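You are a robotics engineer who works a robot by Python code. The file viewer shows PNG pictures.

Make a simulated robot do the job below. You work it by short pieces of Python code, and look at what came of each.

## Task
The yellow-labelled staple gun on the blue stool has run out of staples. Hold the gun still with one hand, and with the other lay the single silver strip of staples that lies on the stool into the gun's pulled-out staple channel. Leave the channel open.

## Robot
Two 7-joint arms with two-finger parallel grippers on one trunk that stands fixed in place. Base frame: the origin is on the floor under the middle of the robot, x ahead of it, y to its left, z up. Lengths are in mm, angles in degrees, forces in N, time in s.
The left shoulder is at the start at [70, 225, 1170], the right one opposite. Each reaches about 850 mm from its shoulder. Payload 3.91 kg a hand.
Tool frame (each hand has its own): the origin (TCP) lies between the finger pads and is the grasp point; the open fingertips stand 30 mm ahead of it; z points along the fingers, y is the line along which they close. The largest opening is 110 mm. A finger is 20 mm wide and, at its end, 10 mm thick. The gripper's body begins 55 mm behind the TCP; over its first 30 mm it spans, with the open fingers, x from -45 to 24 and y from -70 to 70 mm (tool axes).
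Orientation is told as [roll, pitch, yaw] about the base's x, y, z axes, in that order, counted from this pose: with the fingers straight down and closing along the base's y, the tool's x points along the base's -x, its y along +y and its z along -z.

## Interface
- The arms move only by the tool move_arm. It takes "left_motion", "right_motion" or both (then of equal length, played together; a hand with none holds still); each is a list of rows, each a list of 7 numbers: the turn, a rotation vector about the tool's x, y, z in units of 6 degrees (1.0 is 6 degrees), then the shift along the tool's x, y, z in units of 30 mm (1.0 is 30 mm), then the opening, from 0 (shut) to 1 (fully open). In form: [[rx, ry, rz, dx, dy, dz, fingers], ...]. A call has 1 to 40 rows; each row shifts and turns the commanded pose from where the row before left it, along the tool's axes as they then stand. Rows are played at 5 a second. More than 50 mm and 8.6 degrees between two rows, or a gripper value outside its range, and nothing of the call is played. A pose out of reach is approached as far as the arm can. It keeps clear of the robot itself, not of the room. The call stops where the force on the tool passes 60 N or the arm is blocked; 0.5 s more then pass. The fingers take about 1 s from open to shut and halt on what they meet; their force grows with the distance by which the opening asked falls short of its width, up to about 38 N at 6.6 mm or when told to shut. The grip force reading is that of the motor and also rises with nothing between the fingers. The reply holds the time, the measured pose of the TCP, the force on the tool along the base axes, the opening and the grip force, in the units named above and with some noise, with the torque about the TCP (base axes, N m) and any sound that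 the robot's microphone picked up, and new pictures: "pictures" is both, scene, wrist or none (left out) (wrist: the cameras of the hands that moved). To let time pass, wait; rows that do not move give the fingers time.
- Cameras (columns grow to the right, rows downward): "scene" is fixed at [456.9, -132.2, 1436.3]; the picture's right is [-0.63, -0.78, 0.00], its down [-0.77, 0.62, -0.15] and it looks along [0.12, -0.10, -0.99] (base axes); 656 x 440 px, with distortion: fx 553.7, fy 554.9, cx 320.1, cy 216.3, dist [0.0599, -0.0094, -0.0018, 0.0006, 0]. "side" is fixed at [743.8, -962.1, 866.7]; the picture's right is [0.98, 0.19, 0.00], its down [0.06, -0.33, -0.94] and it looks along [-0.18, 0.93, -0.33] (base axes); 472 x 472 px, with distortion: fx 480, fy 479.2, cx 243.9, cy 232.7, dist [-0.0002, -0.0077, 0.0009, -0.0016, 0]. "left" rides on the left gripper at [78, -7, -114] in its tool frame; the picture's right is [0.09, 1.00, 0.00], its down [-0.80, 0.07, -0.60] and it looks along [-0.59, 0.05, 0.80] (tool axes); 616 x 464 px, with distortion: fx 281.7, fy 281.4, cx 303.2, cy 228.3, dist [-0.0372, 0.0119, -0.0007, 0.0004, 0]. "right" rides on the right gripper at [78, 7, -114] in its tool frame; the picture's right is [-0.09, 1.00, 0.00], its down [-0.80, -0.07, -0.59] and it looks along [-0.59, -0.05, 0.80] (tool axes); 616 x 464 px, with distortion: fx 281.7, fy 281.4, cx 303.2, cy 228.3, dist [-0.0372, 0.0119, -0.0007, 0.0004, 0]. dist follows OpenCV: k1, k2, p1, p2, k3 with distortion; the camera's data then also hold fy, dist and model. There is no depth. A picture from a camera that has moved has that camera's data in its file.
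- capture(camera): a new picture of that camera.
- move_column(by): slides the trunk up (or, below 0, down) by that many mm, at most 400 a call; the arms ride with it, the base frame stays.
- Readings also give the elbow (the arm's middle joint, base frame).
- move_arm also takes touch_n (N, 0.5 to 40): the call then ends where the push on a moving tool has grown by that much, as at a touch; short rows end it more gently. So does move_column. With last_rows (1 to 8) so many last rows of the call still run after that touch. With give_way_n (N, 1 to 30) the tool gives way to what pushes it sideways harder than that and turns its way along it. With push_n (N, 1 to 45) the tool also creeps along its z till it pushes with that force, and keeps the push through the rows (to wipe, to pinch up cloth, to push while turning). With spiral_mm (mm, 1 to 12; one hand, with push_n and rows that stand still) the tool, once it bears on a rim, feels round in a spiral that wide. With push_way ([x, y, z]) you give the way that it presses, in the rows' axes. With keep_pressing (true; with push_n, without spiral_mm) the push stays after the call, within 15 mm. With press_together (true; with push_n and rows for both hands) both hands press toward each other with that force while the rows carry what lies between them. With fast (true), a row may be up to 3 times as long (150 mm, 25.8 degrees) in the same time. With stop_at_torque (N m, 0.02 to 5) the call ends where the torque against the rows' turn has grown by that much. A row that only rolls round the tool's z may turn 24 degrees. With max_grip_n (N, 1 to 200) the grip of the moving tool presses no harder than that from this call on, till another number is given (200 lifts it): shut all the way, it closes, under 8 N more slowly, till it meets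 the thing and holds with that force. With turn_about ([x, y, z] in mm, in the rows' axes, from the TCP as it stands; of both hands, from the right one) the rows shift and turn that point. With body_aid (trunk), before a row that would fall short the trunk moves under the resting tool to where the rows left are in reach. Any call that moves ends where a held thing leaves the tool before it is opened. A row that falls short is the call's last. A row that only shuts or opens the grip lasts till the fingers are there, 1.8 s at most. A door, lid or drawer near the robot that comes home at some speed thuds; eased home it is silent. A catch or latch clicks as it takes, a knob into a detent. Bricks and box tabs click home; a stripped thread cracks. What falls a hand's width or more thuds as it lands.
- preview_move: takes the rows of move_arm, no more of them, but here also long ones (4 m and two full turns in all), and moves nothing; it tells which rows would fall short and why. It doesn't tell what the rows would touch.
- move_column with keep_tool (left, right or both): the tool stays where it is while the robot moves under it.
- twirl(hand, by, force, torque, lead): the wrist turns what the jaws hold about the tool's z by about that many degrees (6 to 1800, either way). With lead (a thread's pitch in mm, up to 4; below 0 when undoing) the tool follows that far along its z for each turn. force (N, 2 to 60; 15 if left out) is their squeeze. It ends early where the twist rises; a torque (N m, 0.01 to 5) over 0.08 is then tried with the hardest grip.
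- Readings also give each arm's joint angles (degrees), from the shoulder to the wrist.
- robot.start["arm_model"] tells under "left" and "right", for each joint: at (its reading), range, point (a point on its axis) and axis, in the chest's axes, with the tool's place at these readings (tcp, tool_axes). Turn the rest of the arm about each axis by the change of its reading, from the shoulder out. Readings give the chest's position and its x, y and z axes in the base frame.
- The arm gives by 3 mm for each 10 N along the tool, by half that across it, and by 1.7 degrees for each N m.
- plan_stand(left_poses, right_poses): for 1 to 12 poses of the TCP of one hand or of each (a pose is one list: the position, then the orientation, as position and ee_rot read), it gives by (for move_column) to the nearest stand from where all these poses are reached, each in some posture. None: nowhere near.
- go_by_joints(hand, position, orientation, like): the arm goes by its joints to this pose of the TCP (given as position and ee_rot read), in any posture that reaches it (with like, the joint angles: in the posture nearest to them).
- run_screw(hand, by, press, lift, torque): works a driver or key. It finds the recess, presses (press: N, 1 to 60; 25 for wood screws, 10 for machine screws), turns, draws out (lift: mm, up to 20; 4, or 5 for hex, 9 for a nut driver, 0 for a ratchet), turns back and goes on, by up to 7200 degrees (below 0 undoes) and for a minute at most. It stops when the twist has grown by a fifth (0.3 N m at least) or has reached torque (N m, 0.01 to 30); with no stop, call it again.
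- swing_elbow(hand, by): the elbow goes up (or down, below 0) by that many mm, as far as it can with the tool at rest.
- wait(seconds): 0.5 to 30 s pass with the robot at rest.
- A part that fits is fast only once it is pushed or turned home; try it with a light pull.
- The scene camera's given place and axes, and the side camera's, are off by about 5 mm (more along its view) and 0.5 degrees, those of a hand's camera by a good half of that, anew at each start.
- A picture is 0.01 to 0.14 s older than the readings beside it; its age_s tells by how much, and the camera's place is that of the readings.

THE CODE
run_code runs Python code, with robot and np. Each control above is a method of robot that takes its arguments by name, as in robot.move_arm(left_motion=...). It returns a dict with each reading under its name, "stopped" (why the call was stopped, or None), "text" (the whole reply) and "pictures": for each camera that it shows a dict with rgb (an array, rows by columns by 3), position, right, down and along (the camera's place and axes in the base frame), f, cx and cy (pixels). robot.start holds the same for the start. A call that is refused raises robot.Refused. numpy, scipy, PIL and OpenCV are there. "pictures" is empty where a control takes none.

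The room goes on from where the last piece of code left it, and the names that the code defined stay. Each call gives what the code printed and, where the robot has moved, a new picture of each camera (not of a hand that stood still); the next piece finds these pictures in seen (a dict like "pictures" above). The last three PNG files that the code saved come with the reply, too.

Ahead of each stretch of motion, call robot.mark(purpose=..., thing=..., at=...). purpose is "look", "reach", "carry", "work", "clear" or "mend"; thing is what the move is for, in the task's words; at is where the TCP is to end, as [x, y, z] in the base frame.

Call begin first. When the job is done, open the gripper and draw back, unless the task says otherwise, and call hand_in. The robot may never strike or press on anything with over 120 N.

Request:
begin()

```text
The code runs in /workdir/runs/start0.
t: 0.0
left_position: [443.7, 9.5, 766.3]
left_ee_rot: [0.2, 0.1, 0.0]
left_ft_force: [-0.4, -0.3, -0.3]
left_ft_torque: [0.01, 0.0, -0.03]
left_finger_gap: 109.9
left_grasp_force: 0.1
left_joint angles: [10.1, -4.3, -31.6, 94.9, 6.2, -105.7, 25.9]
left_elbow: [137.9, 193.0, 880.0]
right_position: [318.9, -308.9, 686.5]
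right_ee_rot: [0.1, 0.0, 0.1]
right_ft_force: [0.1, 0.7, 0.9]
right_ft_torque: [0.03, -0.03, 0.05]
right_finger_gap: 110.0
right_grasp_force: 0.0
right_joint angles: [-4.2, 54.6, -19.9, 108.3, -78.7, -41.1, 109.1]
right_elbow: [79.0, -464.2, 988.6]
trunk travel left (down, up): [-665.0, 275.0]
chest position: [2.6, -2.6, 1169.0]
chest axes: [[1.0, 0.0, -0.0028], [0.0, 1.0, 0.0017], [0.0028, -0.0017, 1.0]]
at 0 s; pictures: scene, right, left, side
```

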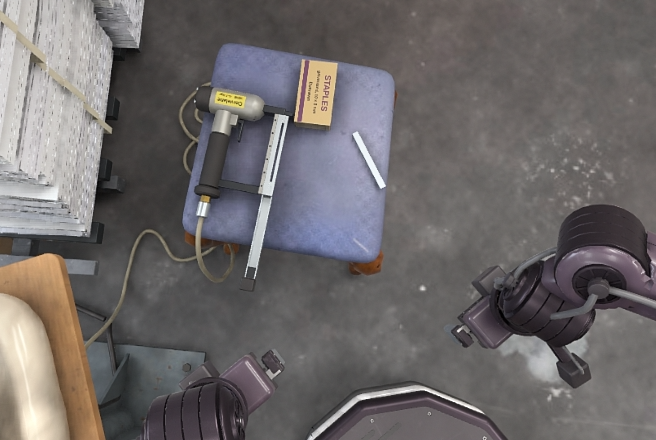

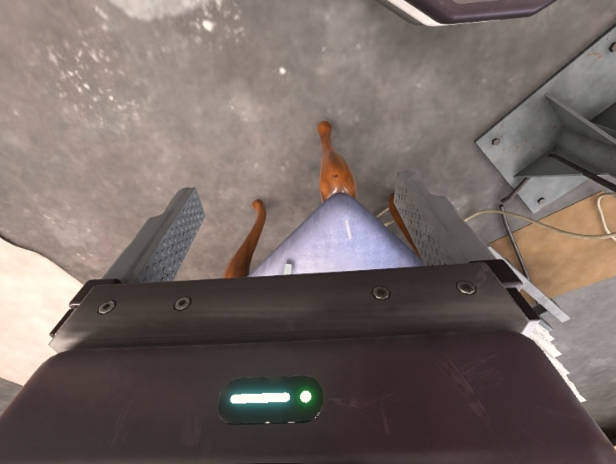

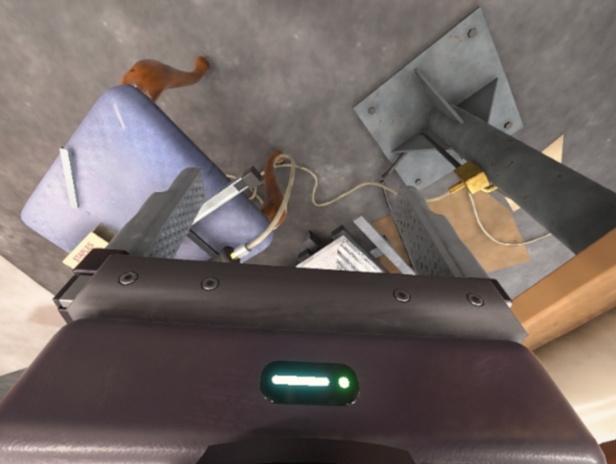

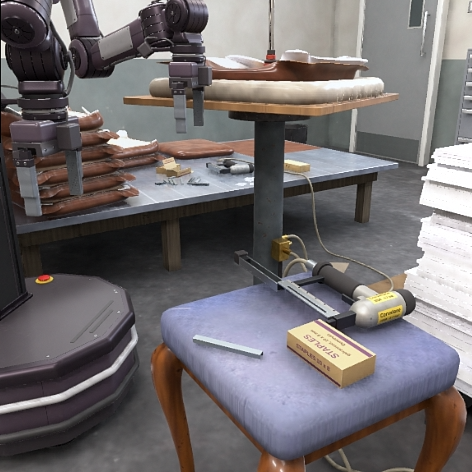

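```python
import cv2
from PIL import Image
print(robot.start.keys())
P=robot.start['pictures']
for k,v in P.items():
    print(k,{a:(b if a!='rgb' else b.shape) for a,b in v.items()})
def crop(p,box,s,name):
    im=Image.fromarray(p['rgb'] if isinstance(p,dict) else p).crop(box)
    im=im.resize((im.width*s,im.height*s),Image.BICUBIC); im.save(name)
crop(P['scene'],(170,30,410,300),4,'a.png')
crop(P['side'],(150,230,472,430),4,'b.png')
crop(P['left'],(10,70,310,290),4,'c.png')
print(robot.start['arm_model'])
```

```text
dict_keys(['stopped', 'text', 't', 'left_position', 'left_ee_rot', 'left_ft_force', 'left_ft_torque', 'left_finger_gap', 'left_grasp_force', 'left_joint angles', 'left_elbow', 'right_position', 'right_ee_rot', 'right_ft_force', 'right_ft_torque', 'right_finger_gap', 'right_grasp_force', 'right_joint angles', 'right_elbow', 'trunk travel left (down, up)', 'chest position', 'chest axes', 'pictures', 'arm_model'])
scene {'position': array([ 456.9, -132.2, 1436.3]), 'right': array([-0.6309, -0.7759,  0.    ]), 'down': array([-0.7666,  0.6234, -0.1541]), 'along': array([ 0.1196, -0.0973, -0.988 ]), 'f': 553.7, 'cx': 320.1, 'cy': 216.3, 'fy': 554.9, 'dist': array([ 0.0599, -0.0094, -0.0018,  0.0006,  0.    ]), 'model': 'radial', 'age_s': 0.102, 'rgb': (440, 656, 3)}
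right {'position': array([ 242. , -302.1,  800.6]), 'right': array([8.790e-02, 9.961e-01, 2.000e-04]), 'down': array([ 0.8018, -0.0708,  0.5933]), 'along': array([ 0.591 , -0.0521, -0.805 ]), 'f': 281.7, 'cx': 303.2, 'cy': 228.3, 'fy': 281.4, 'dist': array([-0.0372,  0.0119, -0.0007,  0.0004,  0.    ]), 'model': 'radial', 'age_s': 0.113, 'rgb': (464, 616, 3)}
left {'position': array([363.9,   4.8, 880.4]), 'right': array([-0.0879,  0.9961,  0.0014]), 'down': array([0.8026, 0.07  , 0.5923]), 'along': array([ 0.5899,  0.0531, -0.8057]), 'f': 281.7, 'cx': 303.2, 'cy': 228.3, 'fy': 281.4, 'dist': array([-0.0372,  0.0119, -0.0007,  0.0004,  0.    ]), 'model': 'radial', 'age_s': 0.122, 'rgb': (464, 616, 3)}
side {'position': array([ 743.8, -962.1,  866.7]), 'right': array([0.9813, 0.1927, 0.    ]), 'down': array([ 0.0641, -0.3263, -0.9431]), 'along': array([-0.1817,  0.9254, -0.3326]), 'f': 480.0, 'cx': 243.9, 'cy': 232.7, 'fy': 479.2, 'dist': array([-0.0002, -0.0077,  0.0009, -0.0016,  0.    ]), 'model': 'radial', 'age_s': 0.116, 'rgb': (472, 472, 3)}
{'left': {'at': [10.1, -4.28, -31.61, 94.92, 6.15, -105.73, 25.9], 'range': [[-66.0, 170.0], [-23.0, 147.0], [-147.0, 147.0], [2.0, 144.0], [-84.0, 84.0], [-115.0, 115.0], [-172.0, 172.0]], 'point': [[66.8, 156.9, 0.1], [66.8, 226.9, 0.0], [82.8, 220.1, -88.3], [136.7, 193.6, -290.5], [373.3, 44.8, -231.5], [438.1, 13.3, -210.8], [438.4, 13.1, -265.8]], 'axis': [[0.0, -1.0, 0.0017], [0.984, 0.0003, 0.1781], [-0.1776, 0.0762, 0.9811], [-0.527, -0.8493, -0.0294], [-0.2483, 0.1208, 0.9611], [-0.4369, -0.8995, 0.0002], [-0.0046, 0.0024, 1.0]], 'slides': [False, False, False, False, False, False, False], 'tcp': [439.0, 12.8, -400.8], 'tool_axes': [[-1.0, 0.0, -0.0046], [0.0, 1.0, -0.0024], [0.0046, -0.0024, -1.0]]}, 'right': {'at': [-4.16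, 54.61, -19.9, 108.29, -78.72, -41.11, 109.15], 'range': [[-66.0, 170.0], [-23.0, 147.0], [-147.0, 147.0], [2.0, 144.0], [-84.0, 84.0], [-115.0, 115.0], [-172.0, 172.0]], 'point': [[66.8, -153.1, 0.6], [66.8, -223.1, 0.7], [63.1, -296.5, -51.1], [73.0, -464.0, -179.0], [330.2, -352.1, -233.3], [314.3, -305.6, -290.0], [314.5, -305.8, -345.0]], 'axis': [[0.0, -1.0, 0.0017], [-0.9976, 0.0001, 0.0698], [-0.0404, -0.8162, -0.5763], [0.3931, -0.5433, 0.7418], [0.2498, -0.7133, -0.6548], [0.9447, 0.3279, 0.0032], [0.0042, -0.0024, -1.0]], 'slides': [False, False, False, False, False, False, False], 'tcp': [315.1, -306.1, -480.0], 'tool_axes': [[-1.0, 0.0001, -0.0042], [0.0001, 1.0, -0.0024], [0.0042, -0.0024, -1.0]]}}
at 0 s; pictures: a.png, b.png, c.png
```

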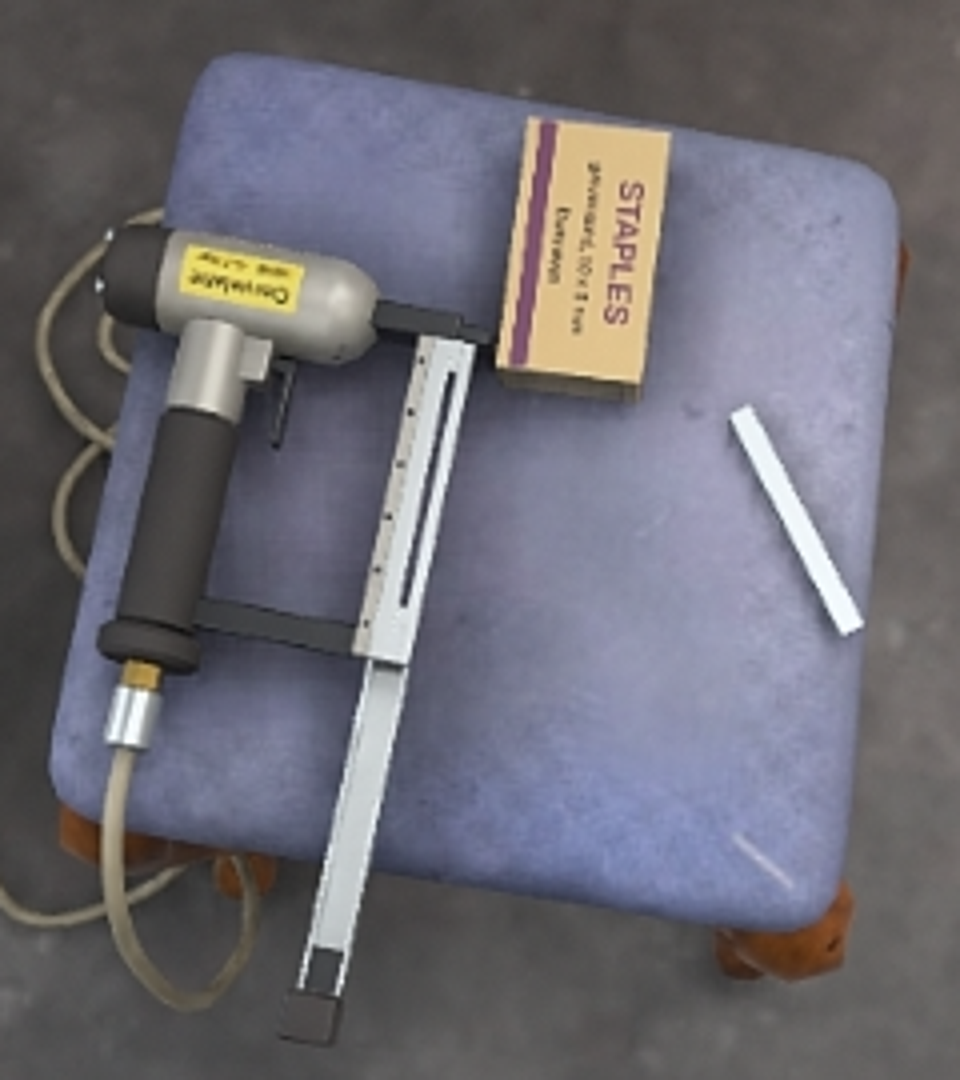

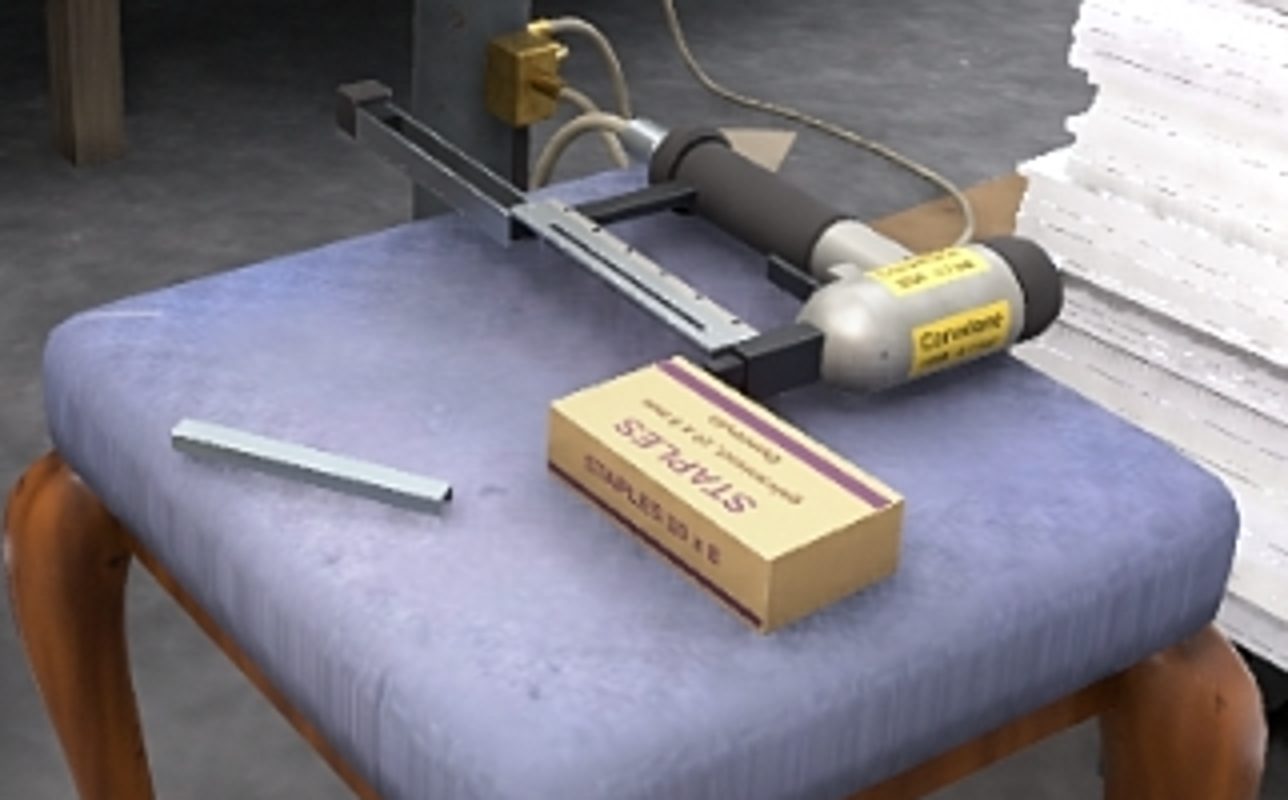

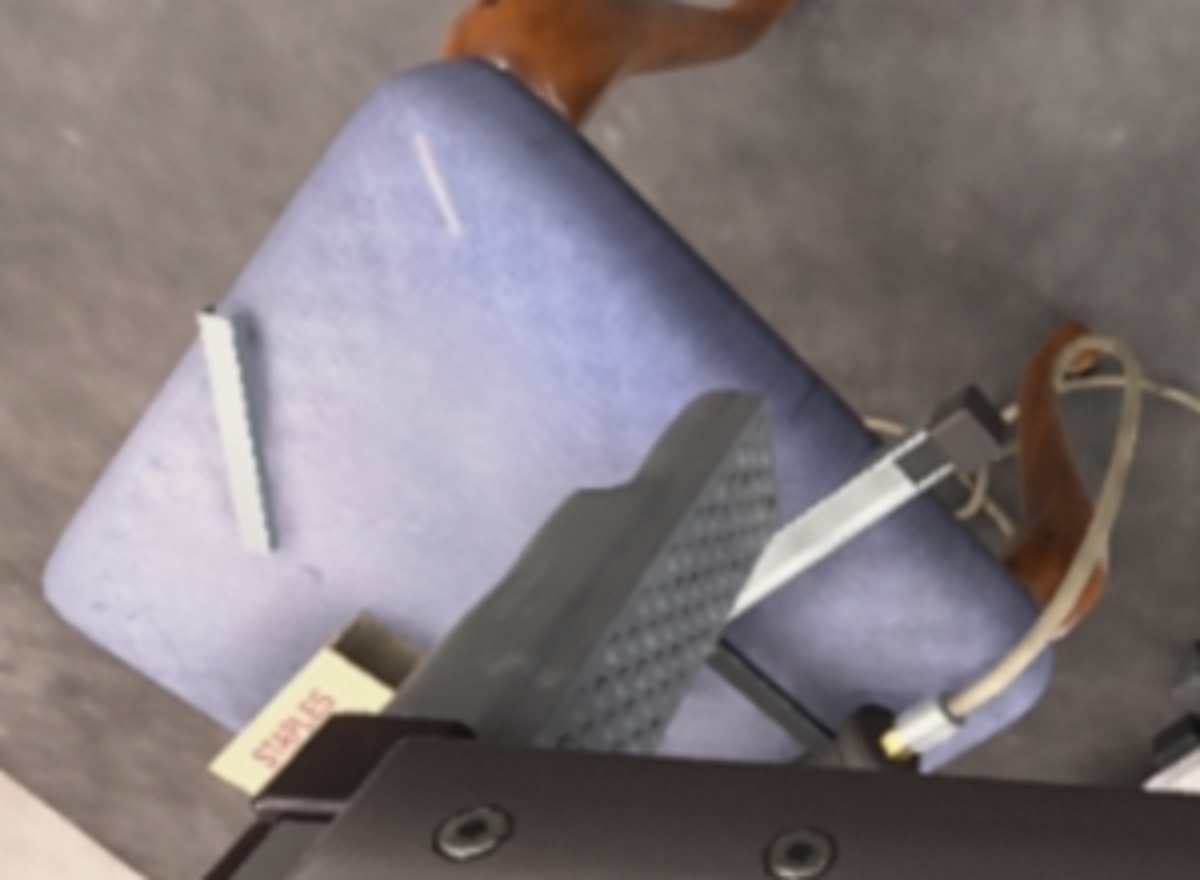

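```python
from scipy.spatial.transform import Rotation as Rot
from scipy.optimize import least_squares
def K(p): return np.array([[p['f'],0,p['cx']],[0,p.get('fy',p['f']),p['cy']],[0,0,1.]])
def Rc(p):
    M=np.array([p['right'],p['down'],p['along']]); u,s,vt=np.linalg.svd(M); return u@vt
def ray(p,uv):
    n=cv2.undistortPointsIter(np.array([[uv]],float),K(p),np.array(p['dist'],float),None,None,(3,50,1e-9))[0,0]
    d=Rc(p).T@np.array([n[0],n[1],1.]); return np.array(p['position'],float),d/np.linalg.norm(d)
def proj(p,X):
    X=np.atleast_2d(np.array(X,float)); Xc=(Rc(p)@(X-p['position']).T).T
    uv,_=cv2.projectPoints(Xc.reshape(-1,1,3),np.zeros(3),np.zeros(3),K(p),np.array(p['dist'],float)); return uv.reshape(-1,2)
def onz(p,uv,z):
    o,d=ray(p,uv); return o+d*(z-o[2])/d[2]
def tri(*obs):
    A=np.zeros((3,3));b=np.zeros(3)
    for p,uv in obs:
        o,d=ray(p,uv);M=np.eye(3)-np.outer(d,d);A+=M;b+=M@o
    X=np.linalg.solve(A,b)
    return X,[np.round(proj(p,X)[0]-uv,1) for p,uv in obs]
def cap(cam):
    r=robot.capture(camera=cam)
    return r['pictures'][cam] if 'pictures' in r else r
def avg(cam,n=8):
    ps=[cap(cam) for i in range(n)]
    p=dict(ps[-1]); p['f32']=np.mean([q['rgb'].astype(np.float32) for q in ps],0); p['rgb']=np.clip(p['f32']+.5,0,255).astype(np.uint8)
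    p['position']=np.mean([q['position'] for q in ps],0)
    for k in('right','down','along'): p[k]=np.mean([q[k] for q in ps],0)
    return p
S0=avg('scene');D0=avg('side');L0=avg('left');R0=avg('right')
def crop(p,box,s,name,pts=None,grid=True):
    from PIL import ImageDraw
    im=Image.fromarray(p['rgb'] if isinstance(p,dict) else p).crop(box)
    im=im.resize((im.width*s,im.height*s),Image.BICUBIC)
    d=ImageDraw.Draw(im)
    if grid:
        st=10 if s>=6 else 20
        for x in range((box[0]//st+1)*st,box[2],st):
            X=(x-box[0]+.5)*s; d.line([(X,0),(X,8)],fill='yellow'); d.text((X+2,8),str(x),fill='yellow')
        for y in range((box[1]//st+1)*st,box[3],st):
            Y=(y-box[1]+.5)*s; d.line([(0,Y),(8,Y)],fill='yellow'); d.text((10,Y-4),str(y),fill='yellow')
    if pts is not None:
        for u,v in pts:
            X=(u-box[0]+.5)*s;Y=(v-box[1]+.5)*s; d.ellipse([X-2,Y-2,X+2,Y+2],fill='red')
    im.save(name)
crop(S0,(220,170,300,300),10,'a.png')
crop(D0,(225,240,345,330),10,'b.png')
crop(D0,(185,320,275,370),12,'c.png')
```

```text
at 0 s; pictures: a.png, b.png, c.png
```

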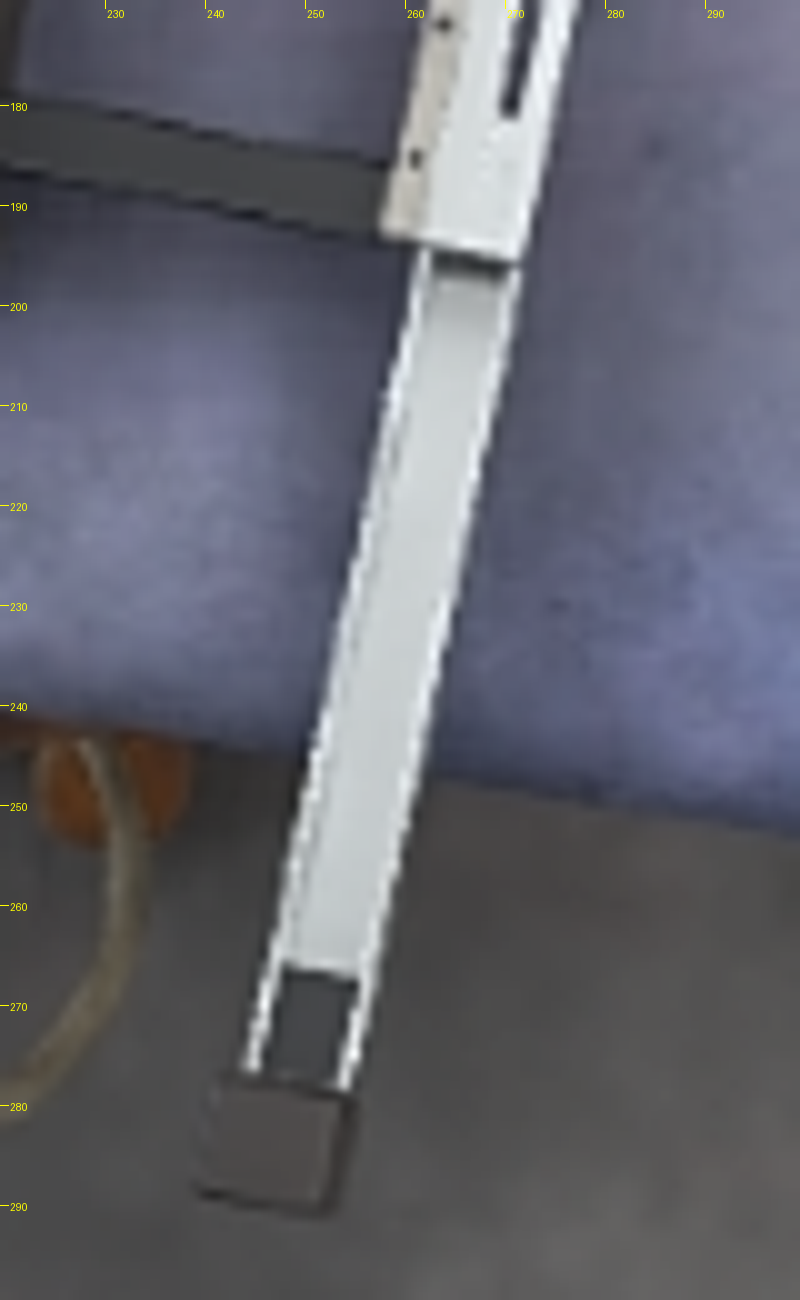

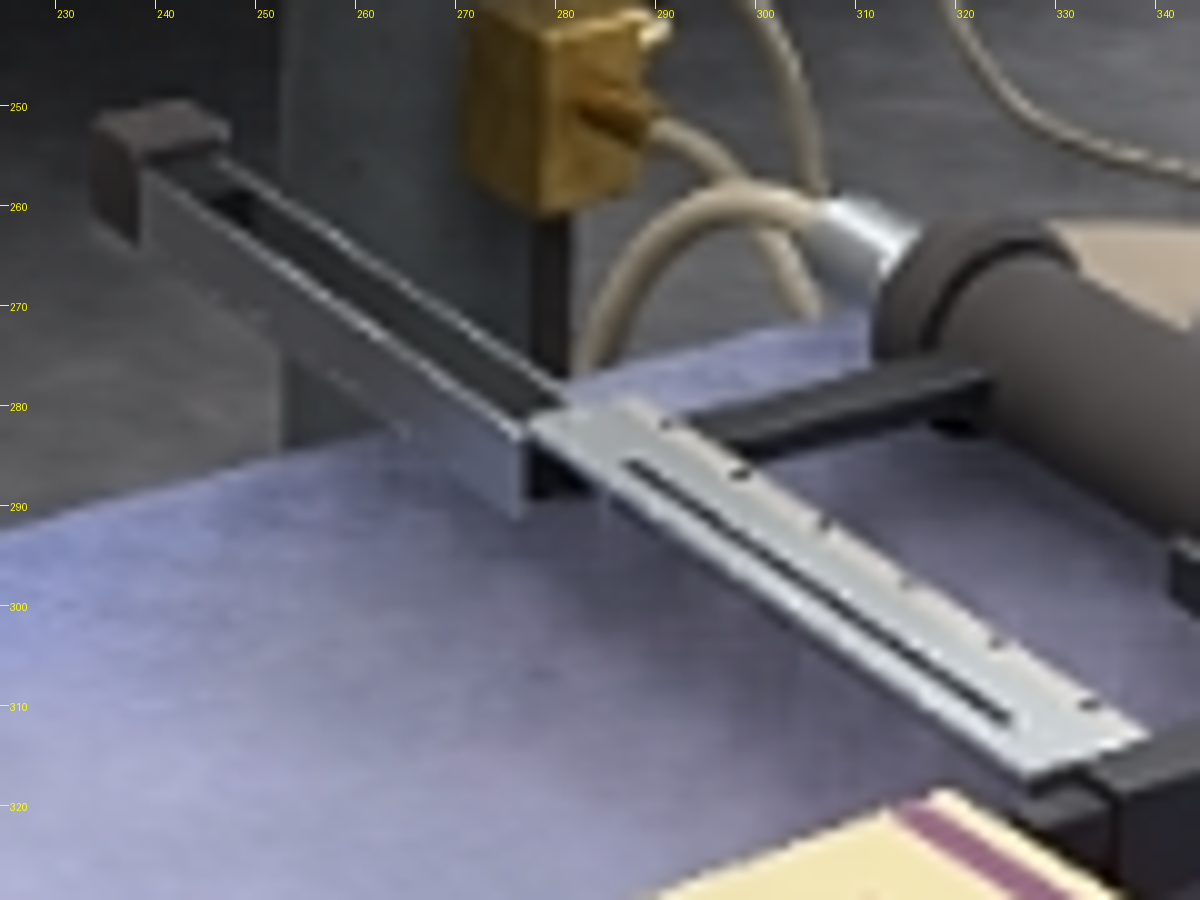

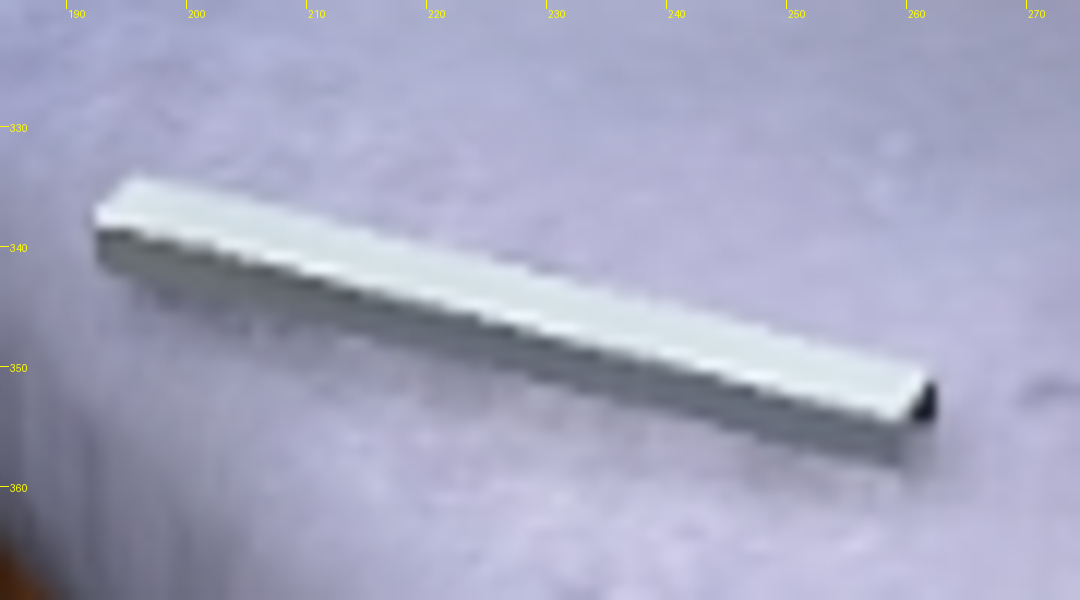

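```python
crop(S0,(285,55,395,195),8,'a.png')
crop(S0,(185,75,305,225),8,'b.png')
crop(L0,(40,130,280,275),5,'c.png')
```

```text
at 0 s; pictures: a.png, b.png, c.png
```

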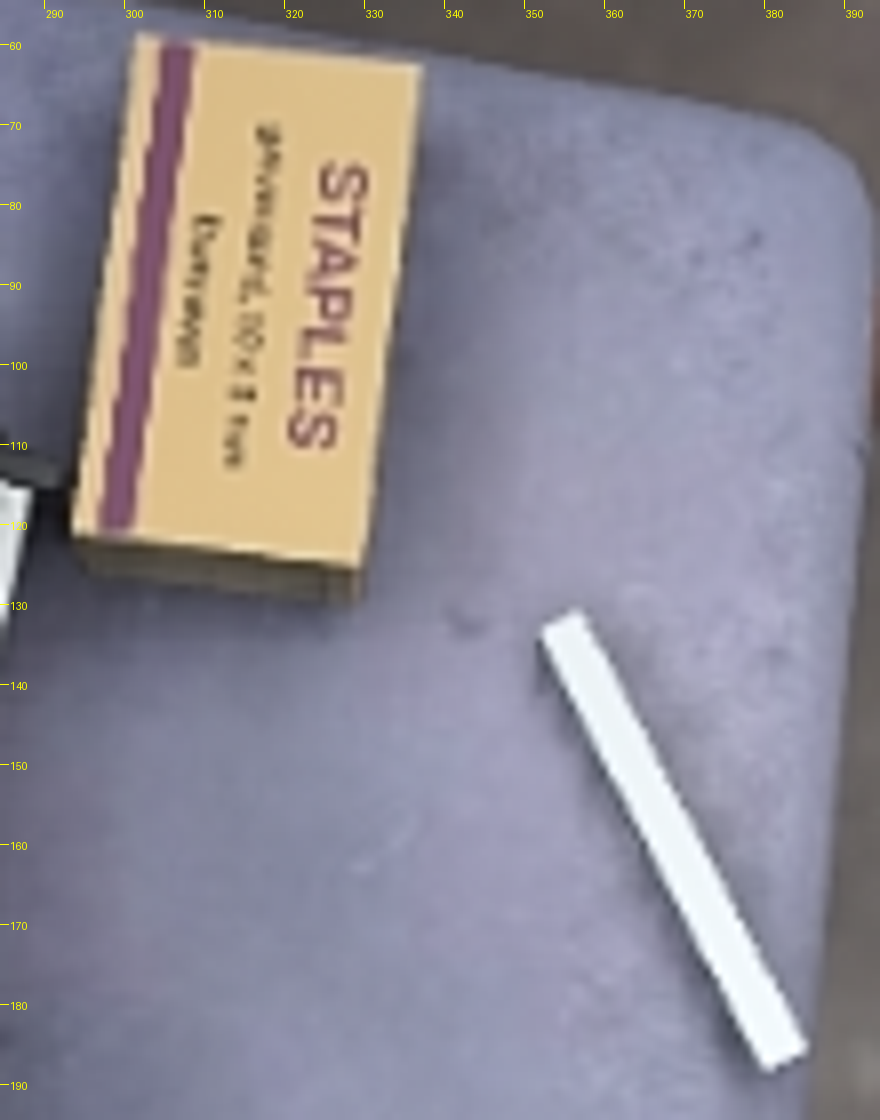

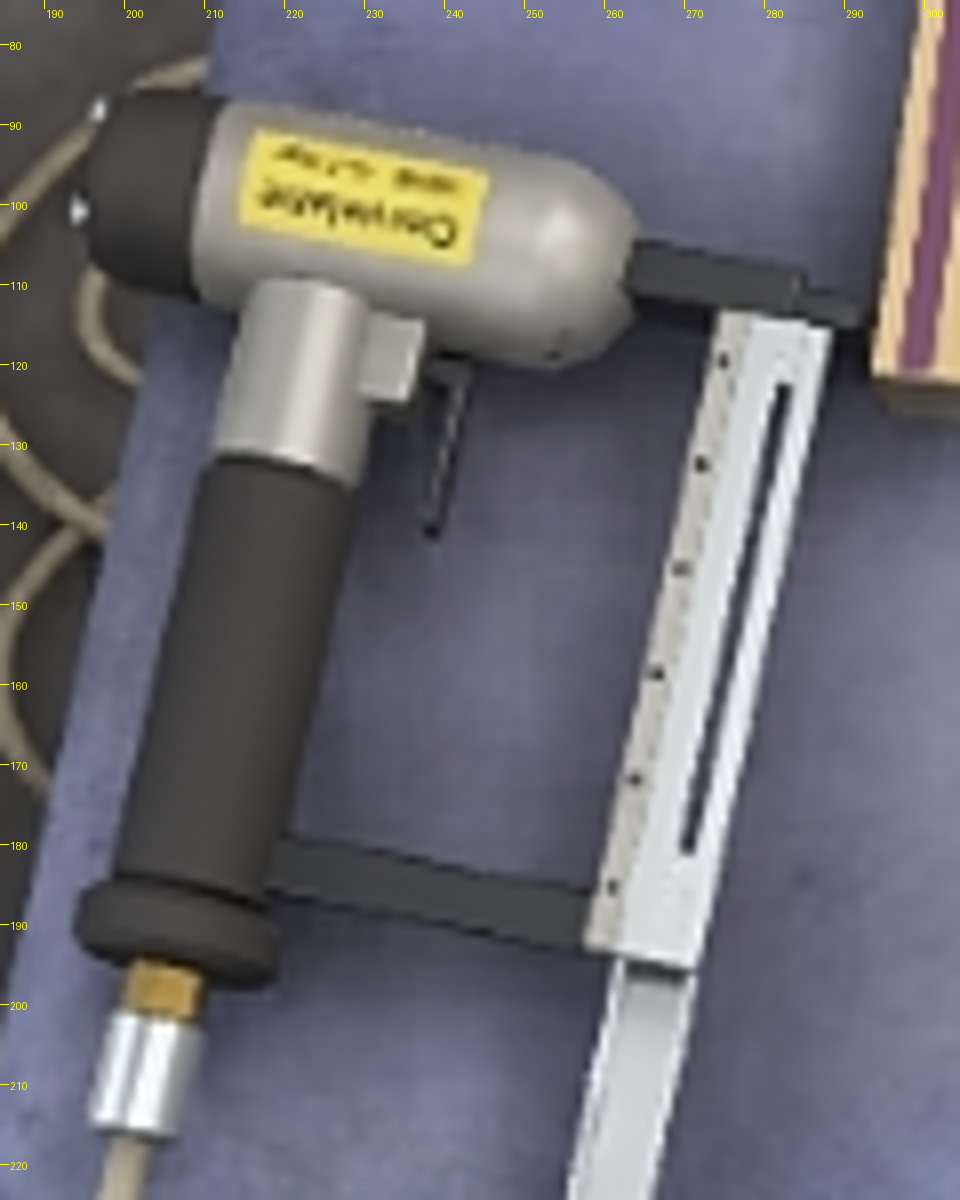

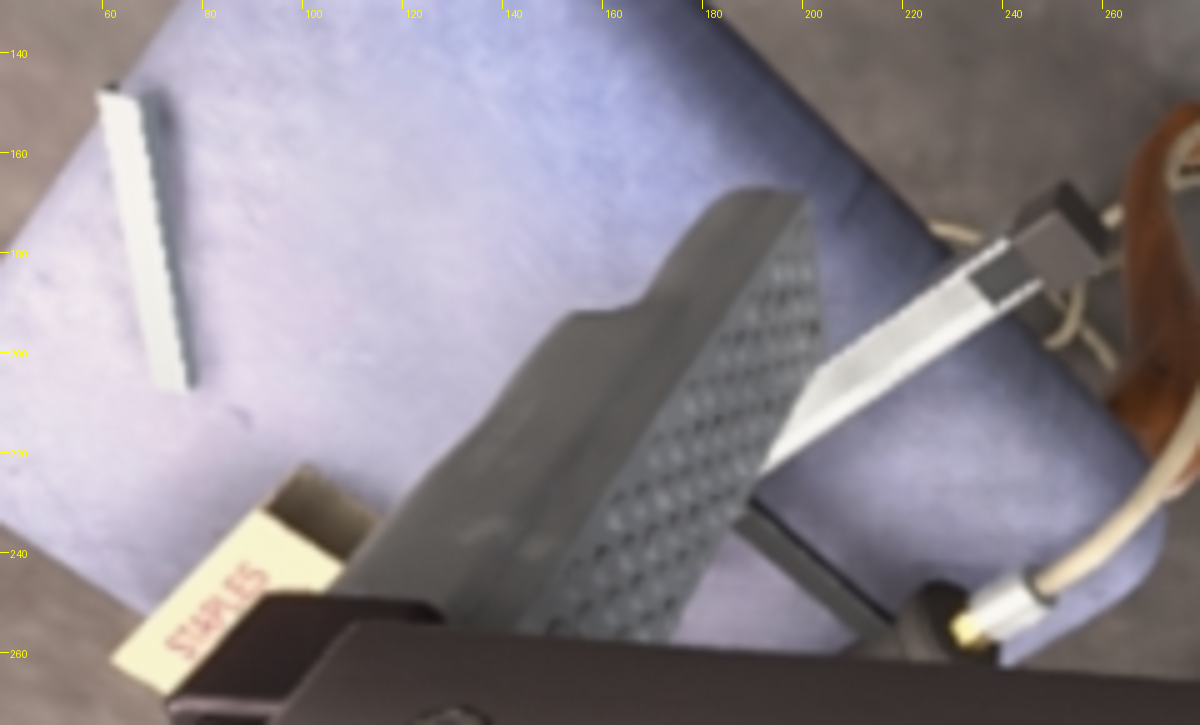

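```python
crop(D0,(280,250,425,395),8,'a.png')
crop(L0,(185,155,275,270),10,'b.png')
crop(R0,(260,185,400,285),8,'c.png')
```

```text
at 0 s; pictures: a.png, b.png, c.png
```

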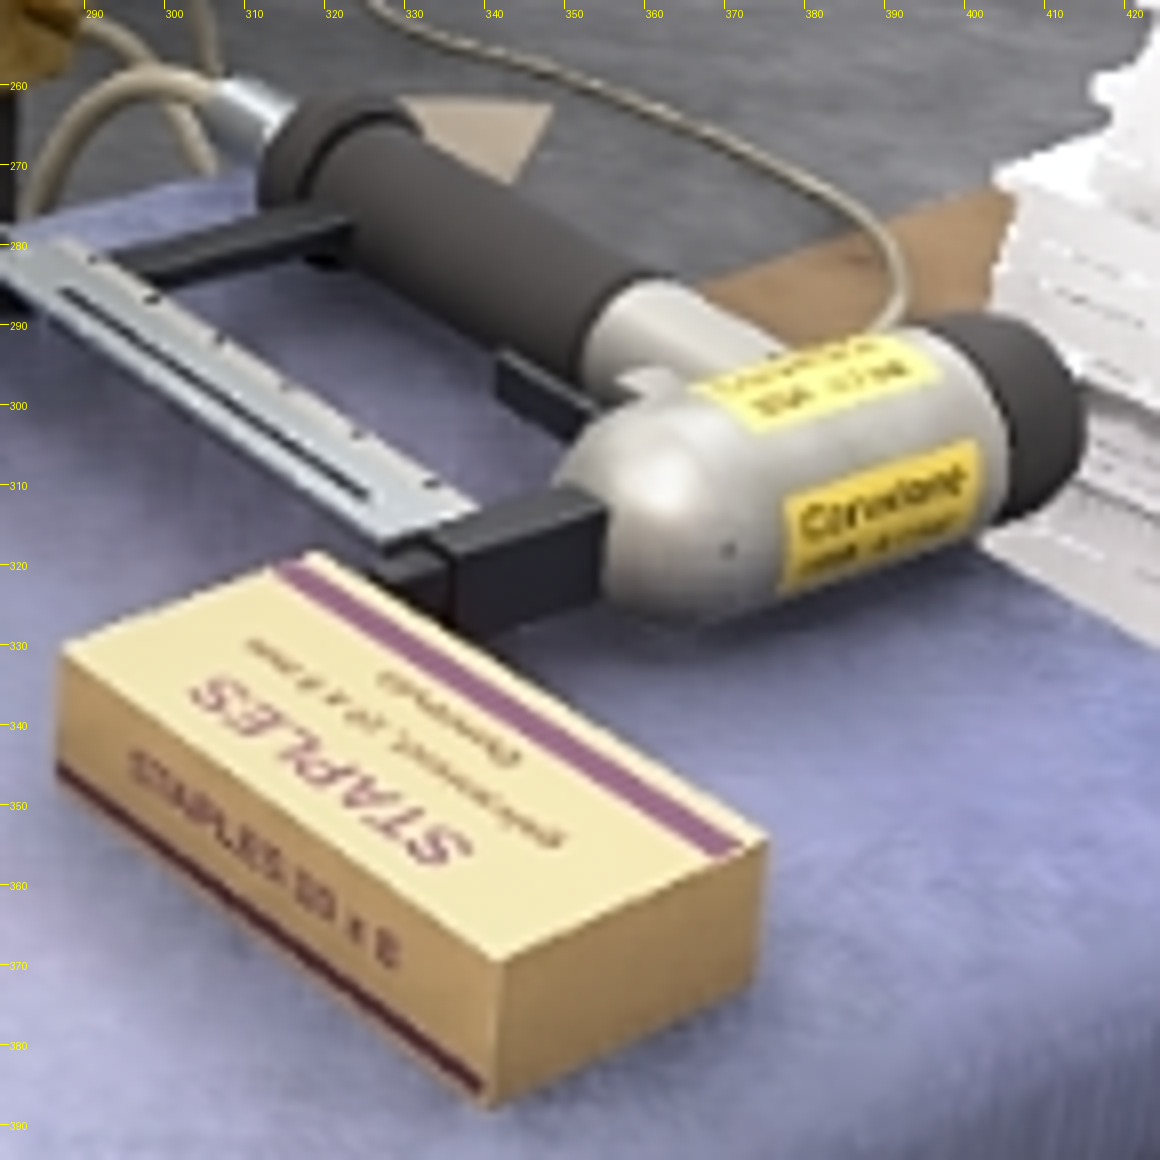

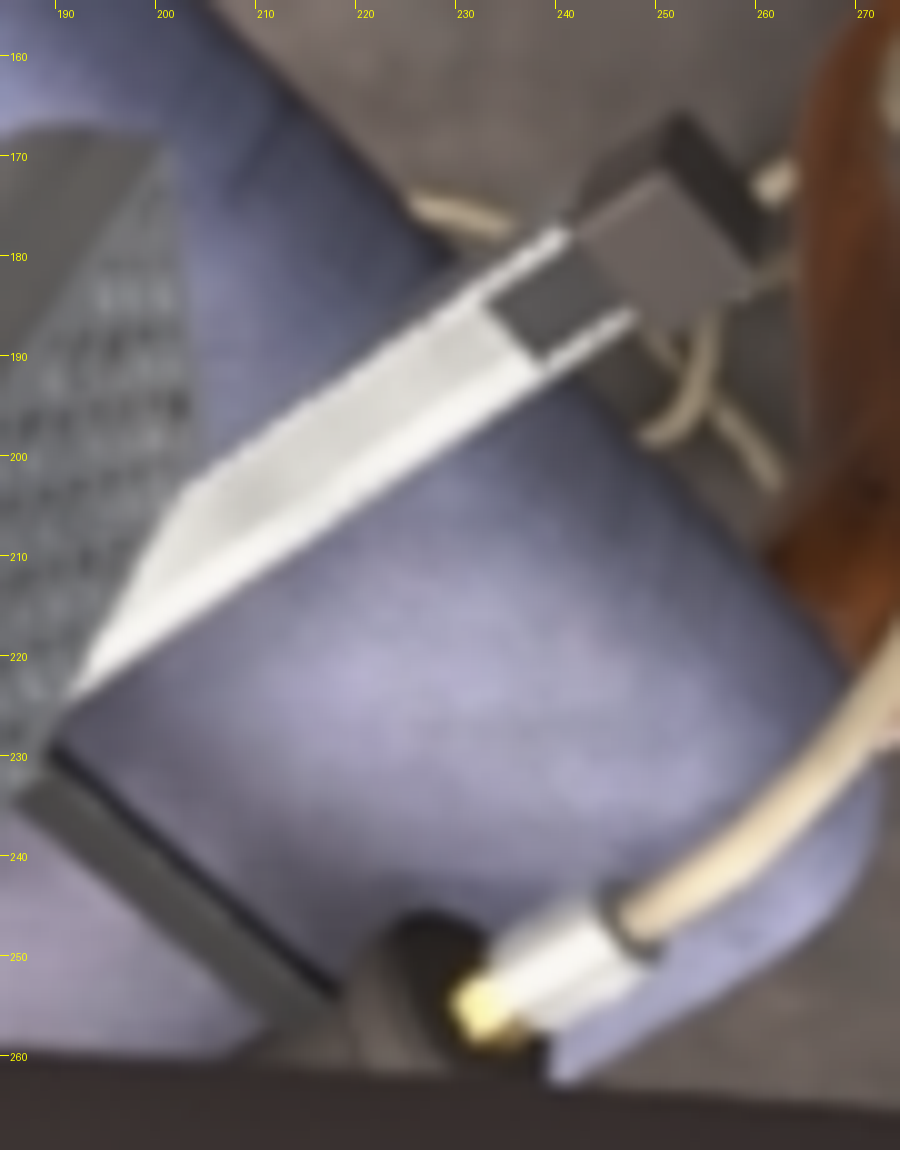

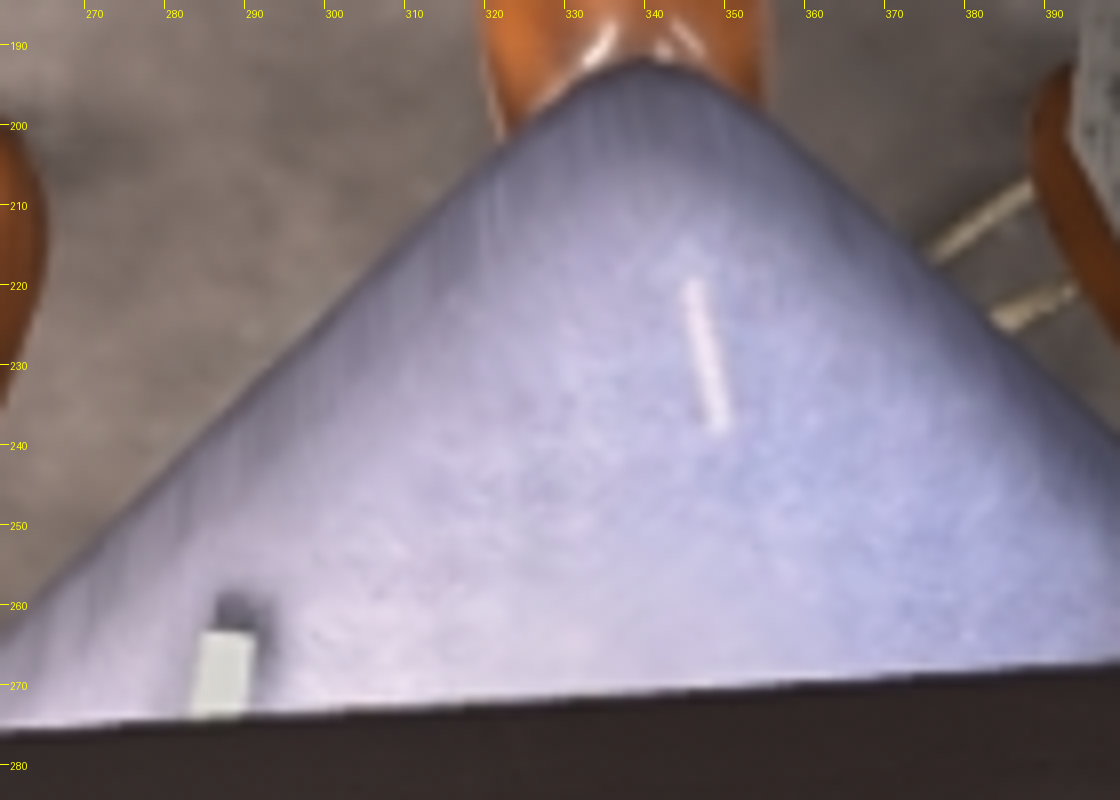

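```python
obs={
'boxA':{'S':(301.6,58.6),'D':(375.5,354)},
'boxB':{'S':(337.4,62.75),'D':(341.75,369.6),'L':(61.5,261.5)},
'boxC':{'S':(329.6,125.4),'D':(287,331),'L':(91.7,230.9)},
'boxD':{'S':(293.4,121.1),'D':(318.9,318.25)},
'sFL':{'S':(352.1,133.25),'D':(262.4,350.5),'L':(76.9,207.9)},
'sFR':{'S':(357,130.6),'D':(259.9,354.7),'L':(70.9,207.3)},
'sNR':{'S':(385.5,185.6),'D':(192.25,338),'L':(59.1,147.9),'R':(285,263.25)},
'sNL':{'S':(380.4,188.4),'D':(195.75,334.1),'L':(66.5,148.9),'R':(291.4,263.6)},
'r1':{'S':(274.9,119.5),'D':(333.5,310)},
'r2':{'S':(272.1,132.5),'D':(324.1,303.8)},
'r3':{'S':(269.5,145.6),'D':(315.3,297.8)},
'r4':{'S':(266.6,158.75),'D':(307.1,291.8)},
'r5':{'S':(263.9,171.9),'D':(298.5,286.9)},
'r6':{'S':(261,185.4),'D':(291.3,281.8)},
'sl1':{'S':(282.5,122.6),'D':(325.3,311.7)},
'sl2':{'S':(270.4,181.4),'D':(287.3,285.6)},
'p1':{'S':(288.5,115.4),'D':(327.5,317.3)},
'p2':{'S':(271.6,195.9),'D':(277.2,281.7)},
'p3':{'S':(257.5,192.6),'D':(287.7,279.3)},
'p4':{'S':(274.6,113.4),'D':(339.5,312.8)},
'wR':{'S':(254,278.3),'D':(239.3,256.3),'L':(241.2,177.8)},
'wL':{'S':(244.6,276.5),'D':(246,255.2),'L':(247.9,186.1)},
'coup':{'S':(200.3,215.5),'D':(306,261),'L':(247.3,246.5)},
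}
cams={'S':S0,'D':D0,'L':L0,'R':R0}
def adj(p,d):
    q=dict(p); R=Rc(p); q['position']=p['position']+R.T@d[:3]
    R2=Rot.from_rotvec(np.radians(d[3:])).as_matrix()@R
    q['right'],q['down'],q['along']=R2; return q
def bundle(obs,cams,grp=None):
    names=list(obs); grp=grp or {c:c[0] for c in cams}; G=sorted(set(grp.values()))
    X0=np.array([tri(*[(cams[c],uv) for c,uv in obs[n].items()])[0] for n in names])
    def res(x):
        d={g:x[6*i:6*i+6] for i,g in enumerate(G)}; X=x[6*len(G):].reshape(-1,3)
        r=[]
        for c in cams:
            cc=adj(cams[c],d[grp[c]])
            idx=[i for i,n in enumerate(names) if c in obs[n]]
            if idx: r+=list(((proj(cc,X[idx])-np.array([obs[names[i]][c] for i in idx]))/0.5).ravel())
        for g in G:
            s=np.array([3,3,5,.3,.3,.3])*(1 if g in 'SD' else .55); r+=list(d[g]/s)
        return np.array(r)
    so=least_squares(res,np.r_[np.zeros(6*len(G)),X0.ravel()],loss='soft_l1',f_scale=2)
    x=so.x; d={g:x[6*i:6*i+6] for i,g in enumerate(G)}
    X=dict(zip(names,x[6*len(G):].reshape(-1,3)))
    return X,d
np.set_printoptions(precision=2,suppress=True,linewidth=150)
X,dd=bundle(obs,cams)
print(dd)
C={c:adj(cams[c],dd[c[0]]) for c in cams}
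for n in X: print(n,X[n],{c:np.round(proj(C[c],X[n])[0]-uv,1) for c,uv in obs[n].items()})
```

```text
{'D': array([-0.22, -0.43, -5.58,  0.07, -0.18, -0.04]), 'L': array([-1.55,  0.93, -1.72,  0.08,  0.05,  0.1 ]), 'R': array([ 2.08, -1.64,  0.69, -0.13, -0.15,  0.01]), 'S': array([-0.73, -0.85,  2.59, -0.16, -0.06,  0.06])}
boxA [ 815.   -381.24  494.37] {'S': array([0.2, 0.2]), 'D': array([ 0.2, -0.1])}
boxB [ 769.23 -426.59  494.74] {'S': array([ 0.2, -0.3]), 'D': array([-0.2, -0.1]), 'L': array([0.3, 0. ])}
boxC [ 689.14 -342.49  492.81] {'S': array([-0.2, -0.1]), 'D': array([-0.2,  0.1]), 'L': array([-0. ,  0.1])}
boxD [ 734.51 -297.69  494.32] {'S': array([0.1, 0.1]), 'D': array([ 0.1, -0. ])}
sFL [ 656.8  -369.19  472.26] {'S': array([0. , 0.2]), 'D': array([-0.1,  0.1]), 'L': array([-0. ,  0.3])}
sFR [ 655.33 -379.39  471.96] {'S': array([0., 0.]), 'D': array([ 0.3, -0.1]), 'L': array([-0.1, -0.4])}
sNR [ 546.31 -354.62  471.85] {'S': array([-0. , -0.3]), 'D': array([ 0.1, -0.2]), 'L': array([ 0. , -0.3]), 'R': array([-0. , -0.1])}
sNL [ 547.91 -344.12  472.02] {'S': array([-0.1, -0.1]), 'D': array([-0.4,  0.2]), 'L': array([-0.1,  0.3]), 'R': array([ 0.3, -0.1])}
r1 [ 756.2  -273.59  498.08] {'S': array([0., 0.]), 'D': array([ 0., -0.])}
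r2 [ 740.81 -255.18  498.02] {'S': array([0., 0.]), 'D': array([ 0.1, -0. ])}
r3 [ 725.39 -236.98  498.19] {'S': array([-0.1, -0.1]), 'D': array([-0.1,  0. ])}
r4 [ 710.21 -218.4   498.74] {'S': array([-0.2, -0.1]), 'D': array([-0.2,  0. ])}
r5 [ 694.49 -200.45  498.13] {'S': array([0.1, 0. ]), 'D': array([ 0.1, -0. ])}
r6 [ 679.49 -181.77  497.84] {'S': array([-0.2, -0.1]), 'D': array([-0.2,  0. ])}
sl1 [ 743.57 -280.55  497.48] {'S': array([0., 0.]), 'D': array([ 0., -0.])}
sl2 [ 674.45 -198.77  497.98] {'S': array([-0., -0.]), 'D': array([-0.,  0.])}
p1 [ 747.43 -296.98  496.95] {'S': array([-0., -0.]), 'D': array([-0.,  0.])}
p2 [ 654.02 -184.54  496.98] {'S': array([-0.3, -0.2]), 'D': array([-0.4,  0.1])}
p3 [ 672.72 -169.49  496.76] {'S': array([0.2, 0.2]), 'D': array([ 0.3, -0.1])}
p4 [ 765.54 -280.14  497.55] {'S': array([-0., -0.]), 'D': array([-0.,  0.])}
wR [562.13 -73.78 494.6 ] {'S': array([-0.4, -0. ]), 'D': array([-0.3,  0.1]), 'L': array([-0.2, -0. ])}
wL [574.74 -63.78 494.61] {'S': array([-0.3, -0.3]), 'D': array([-0. , -0.2]), 'L': array([-0.1, -0.4])}
coup [701.02 -68.42 493.01] {'S': array([1. , 1.6]), 'D': array([1.2, 0.1]), 'L': array([-0. ,  0.7])}
at 0 s; pictures: none, as the robot has not moved
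```

```python
crop(D0,(0,0,230,230),5,'a.png')
crop(S0,(430,190,656,400),5,'b.png')
crop(S0,(120,330,320,440),6,'c.png')
Sa,Da=C['S'],C['D']
print('table',tri((Sa,(60,256)),(Da,(310,108))), tri((Sa,(60,256)),(Da,(124,97))))
for uv in [(60,256),(104,439),(0,268)]: print(onz(Sa,uv,790))
for n,uv in dict(h0=(219.5,133),h1=(208.5,186),butt=(206.5,191),trigtip=(238,141),trig0=(241.5,120),headL=(196,97),headR=(263,109),neck=(222.5,113)).items(): print(n,onz(Sa,uv,489))
```

```text
table (array([688.57,  65.54, 782.67]), [array([2.4, 2.2]), array([ 1.7, -0.6])]) (array([495.54, -51.73, 880.24]), [array([171.4,  71.5]), array([ 81.4, -40.2])])
[689.76  64.01 790.  ]
[495.06 140.37 790.  ]
[720.65 123.52 790.  ]
h0 [ 801.09 -183.68  489.  ]
h1 [ 737.66 -110.82  489.  ]
butt [ 732.8  -102.77  489.  ]
trigtip [ 769.22 -200.09  489.  ]
trig0 [ 795.53 -228.41  489.  ]
headL [ 879.35 -191.58  489.  ]
headR [ 787.52 -270.51  489.  ]
neck [ 826.7  -210.14  489.  ]
at 0 s; pictures: a.png, b.png, c.png
```

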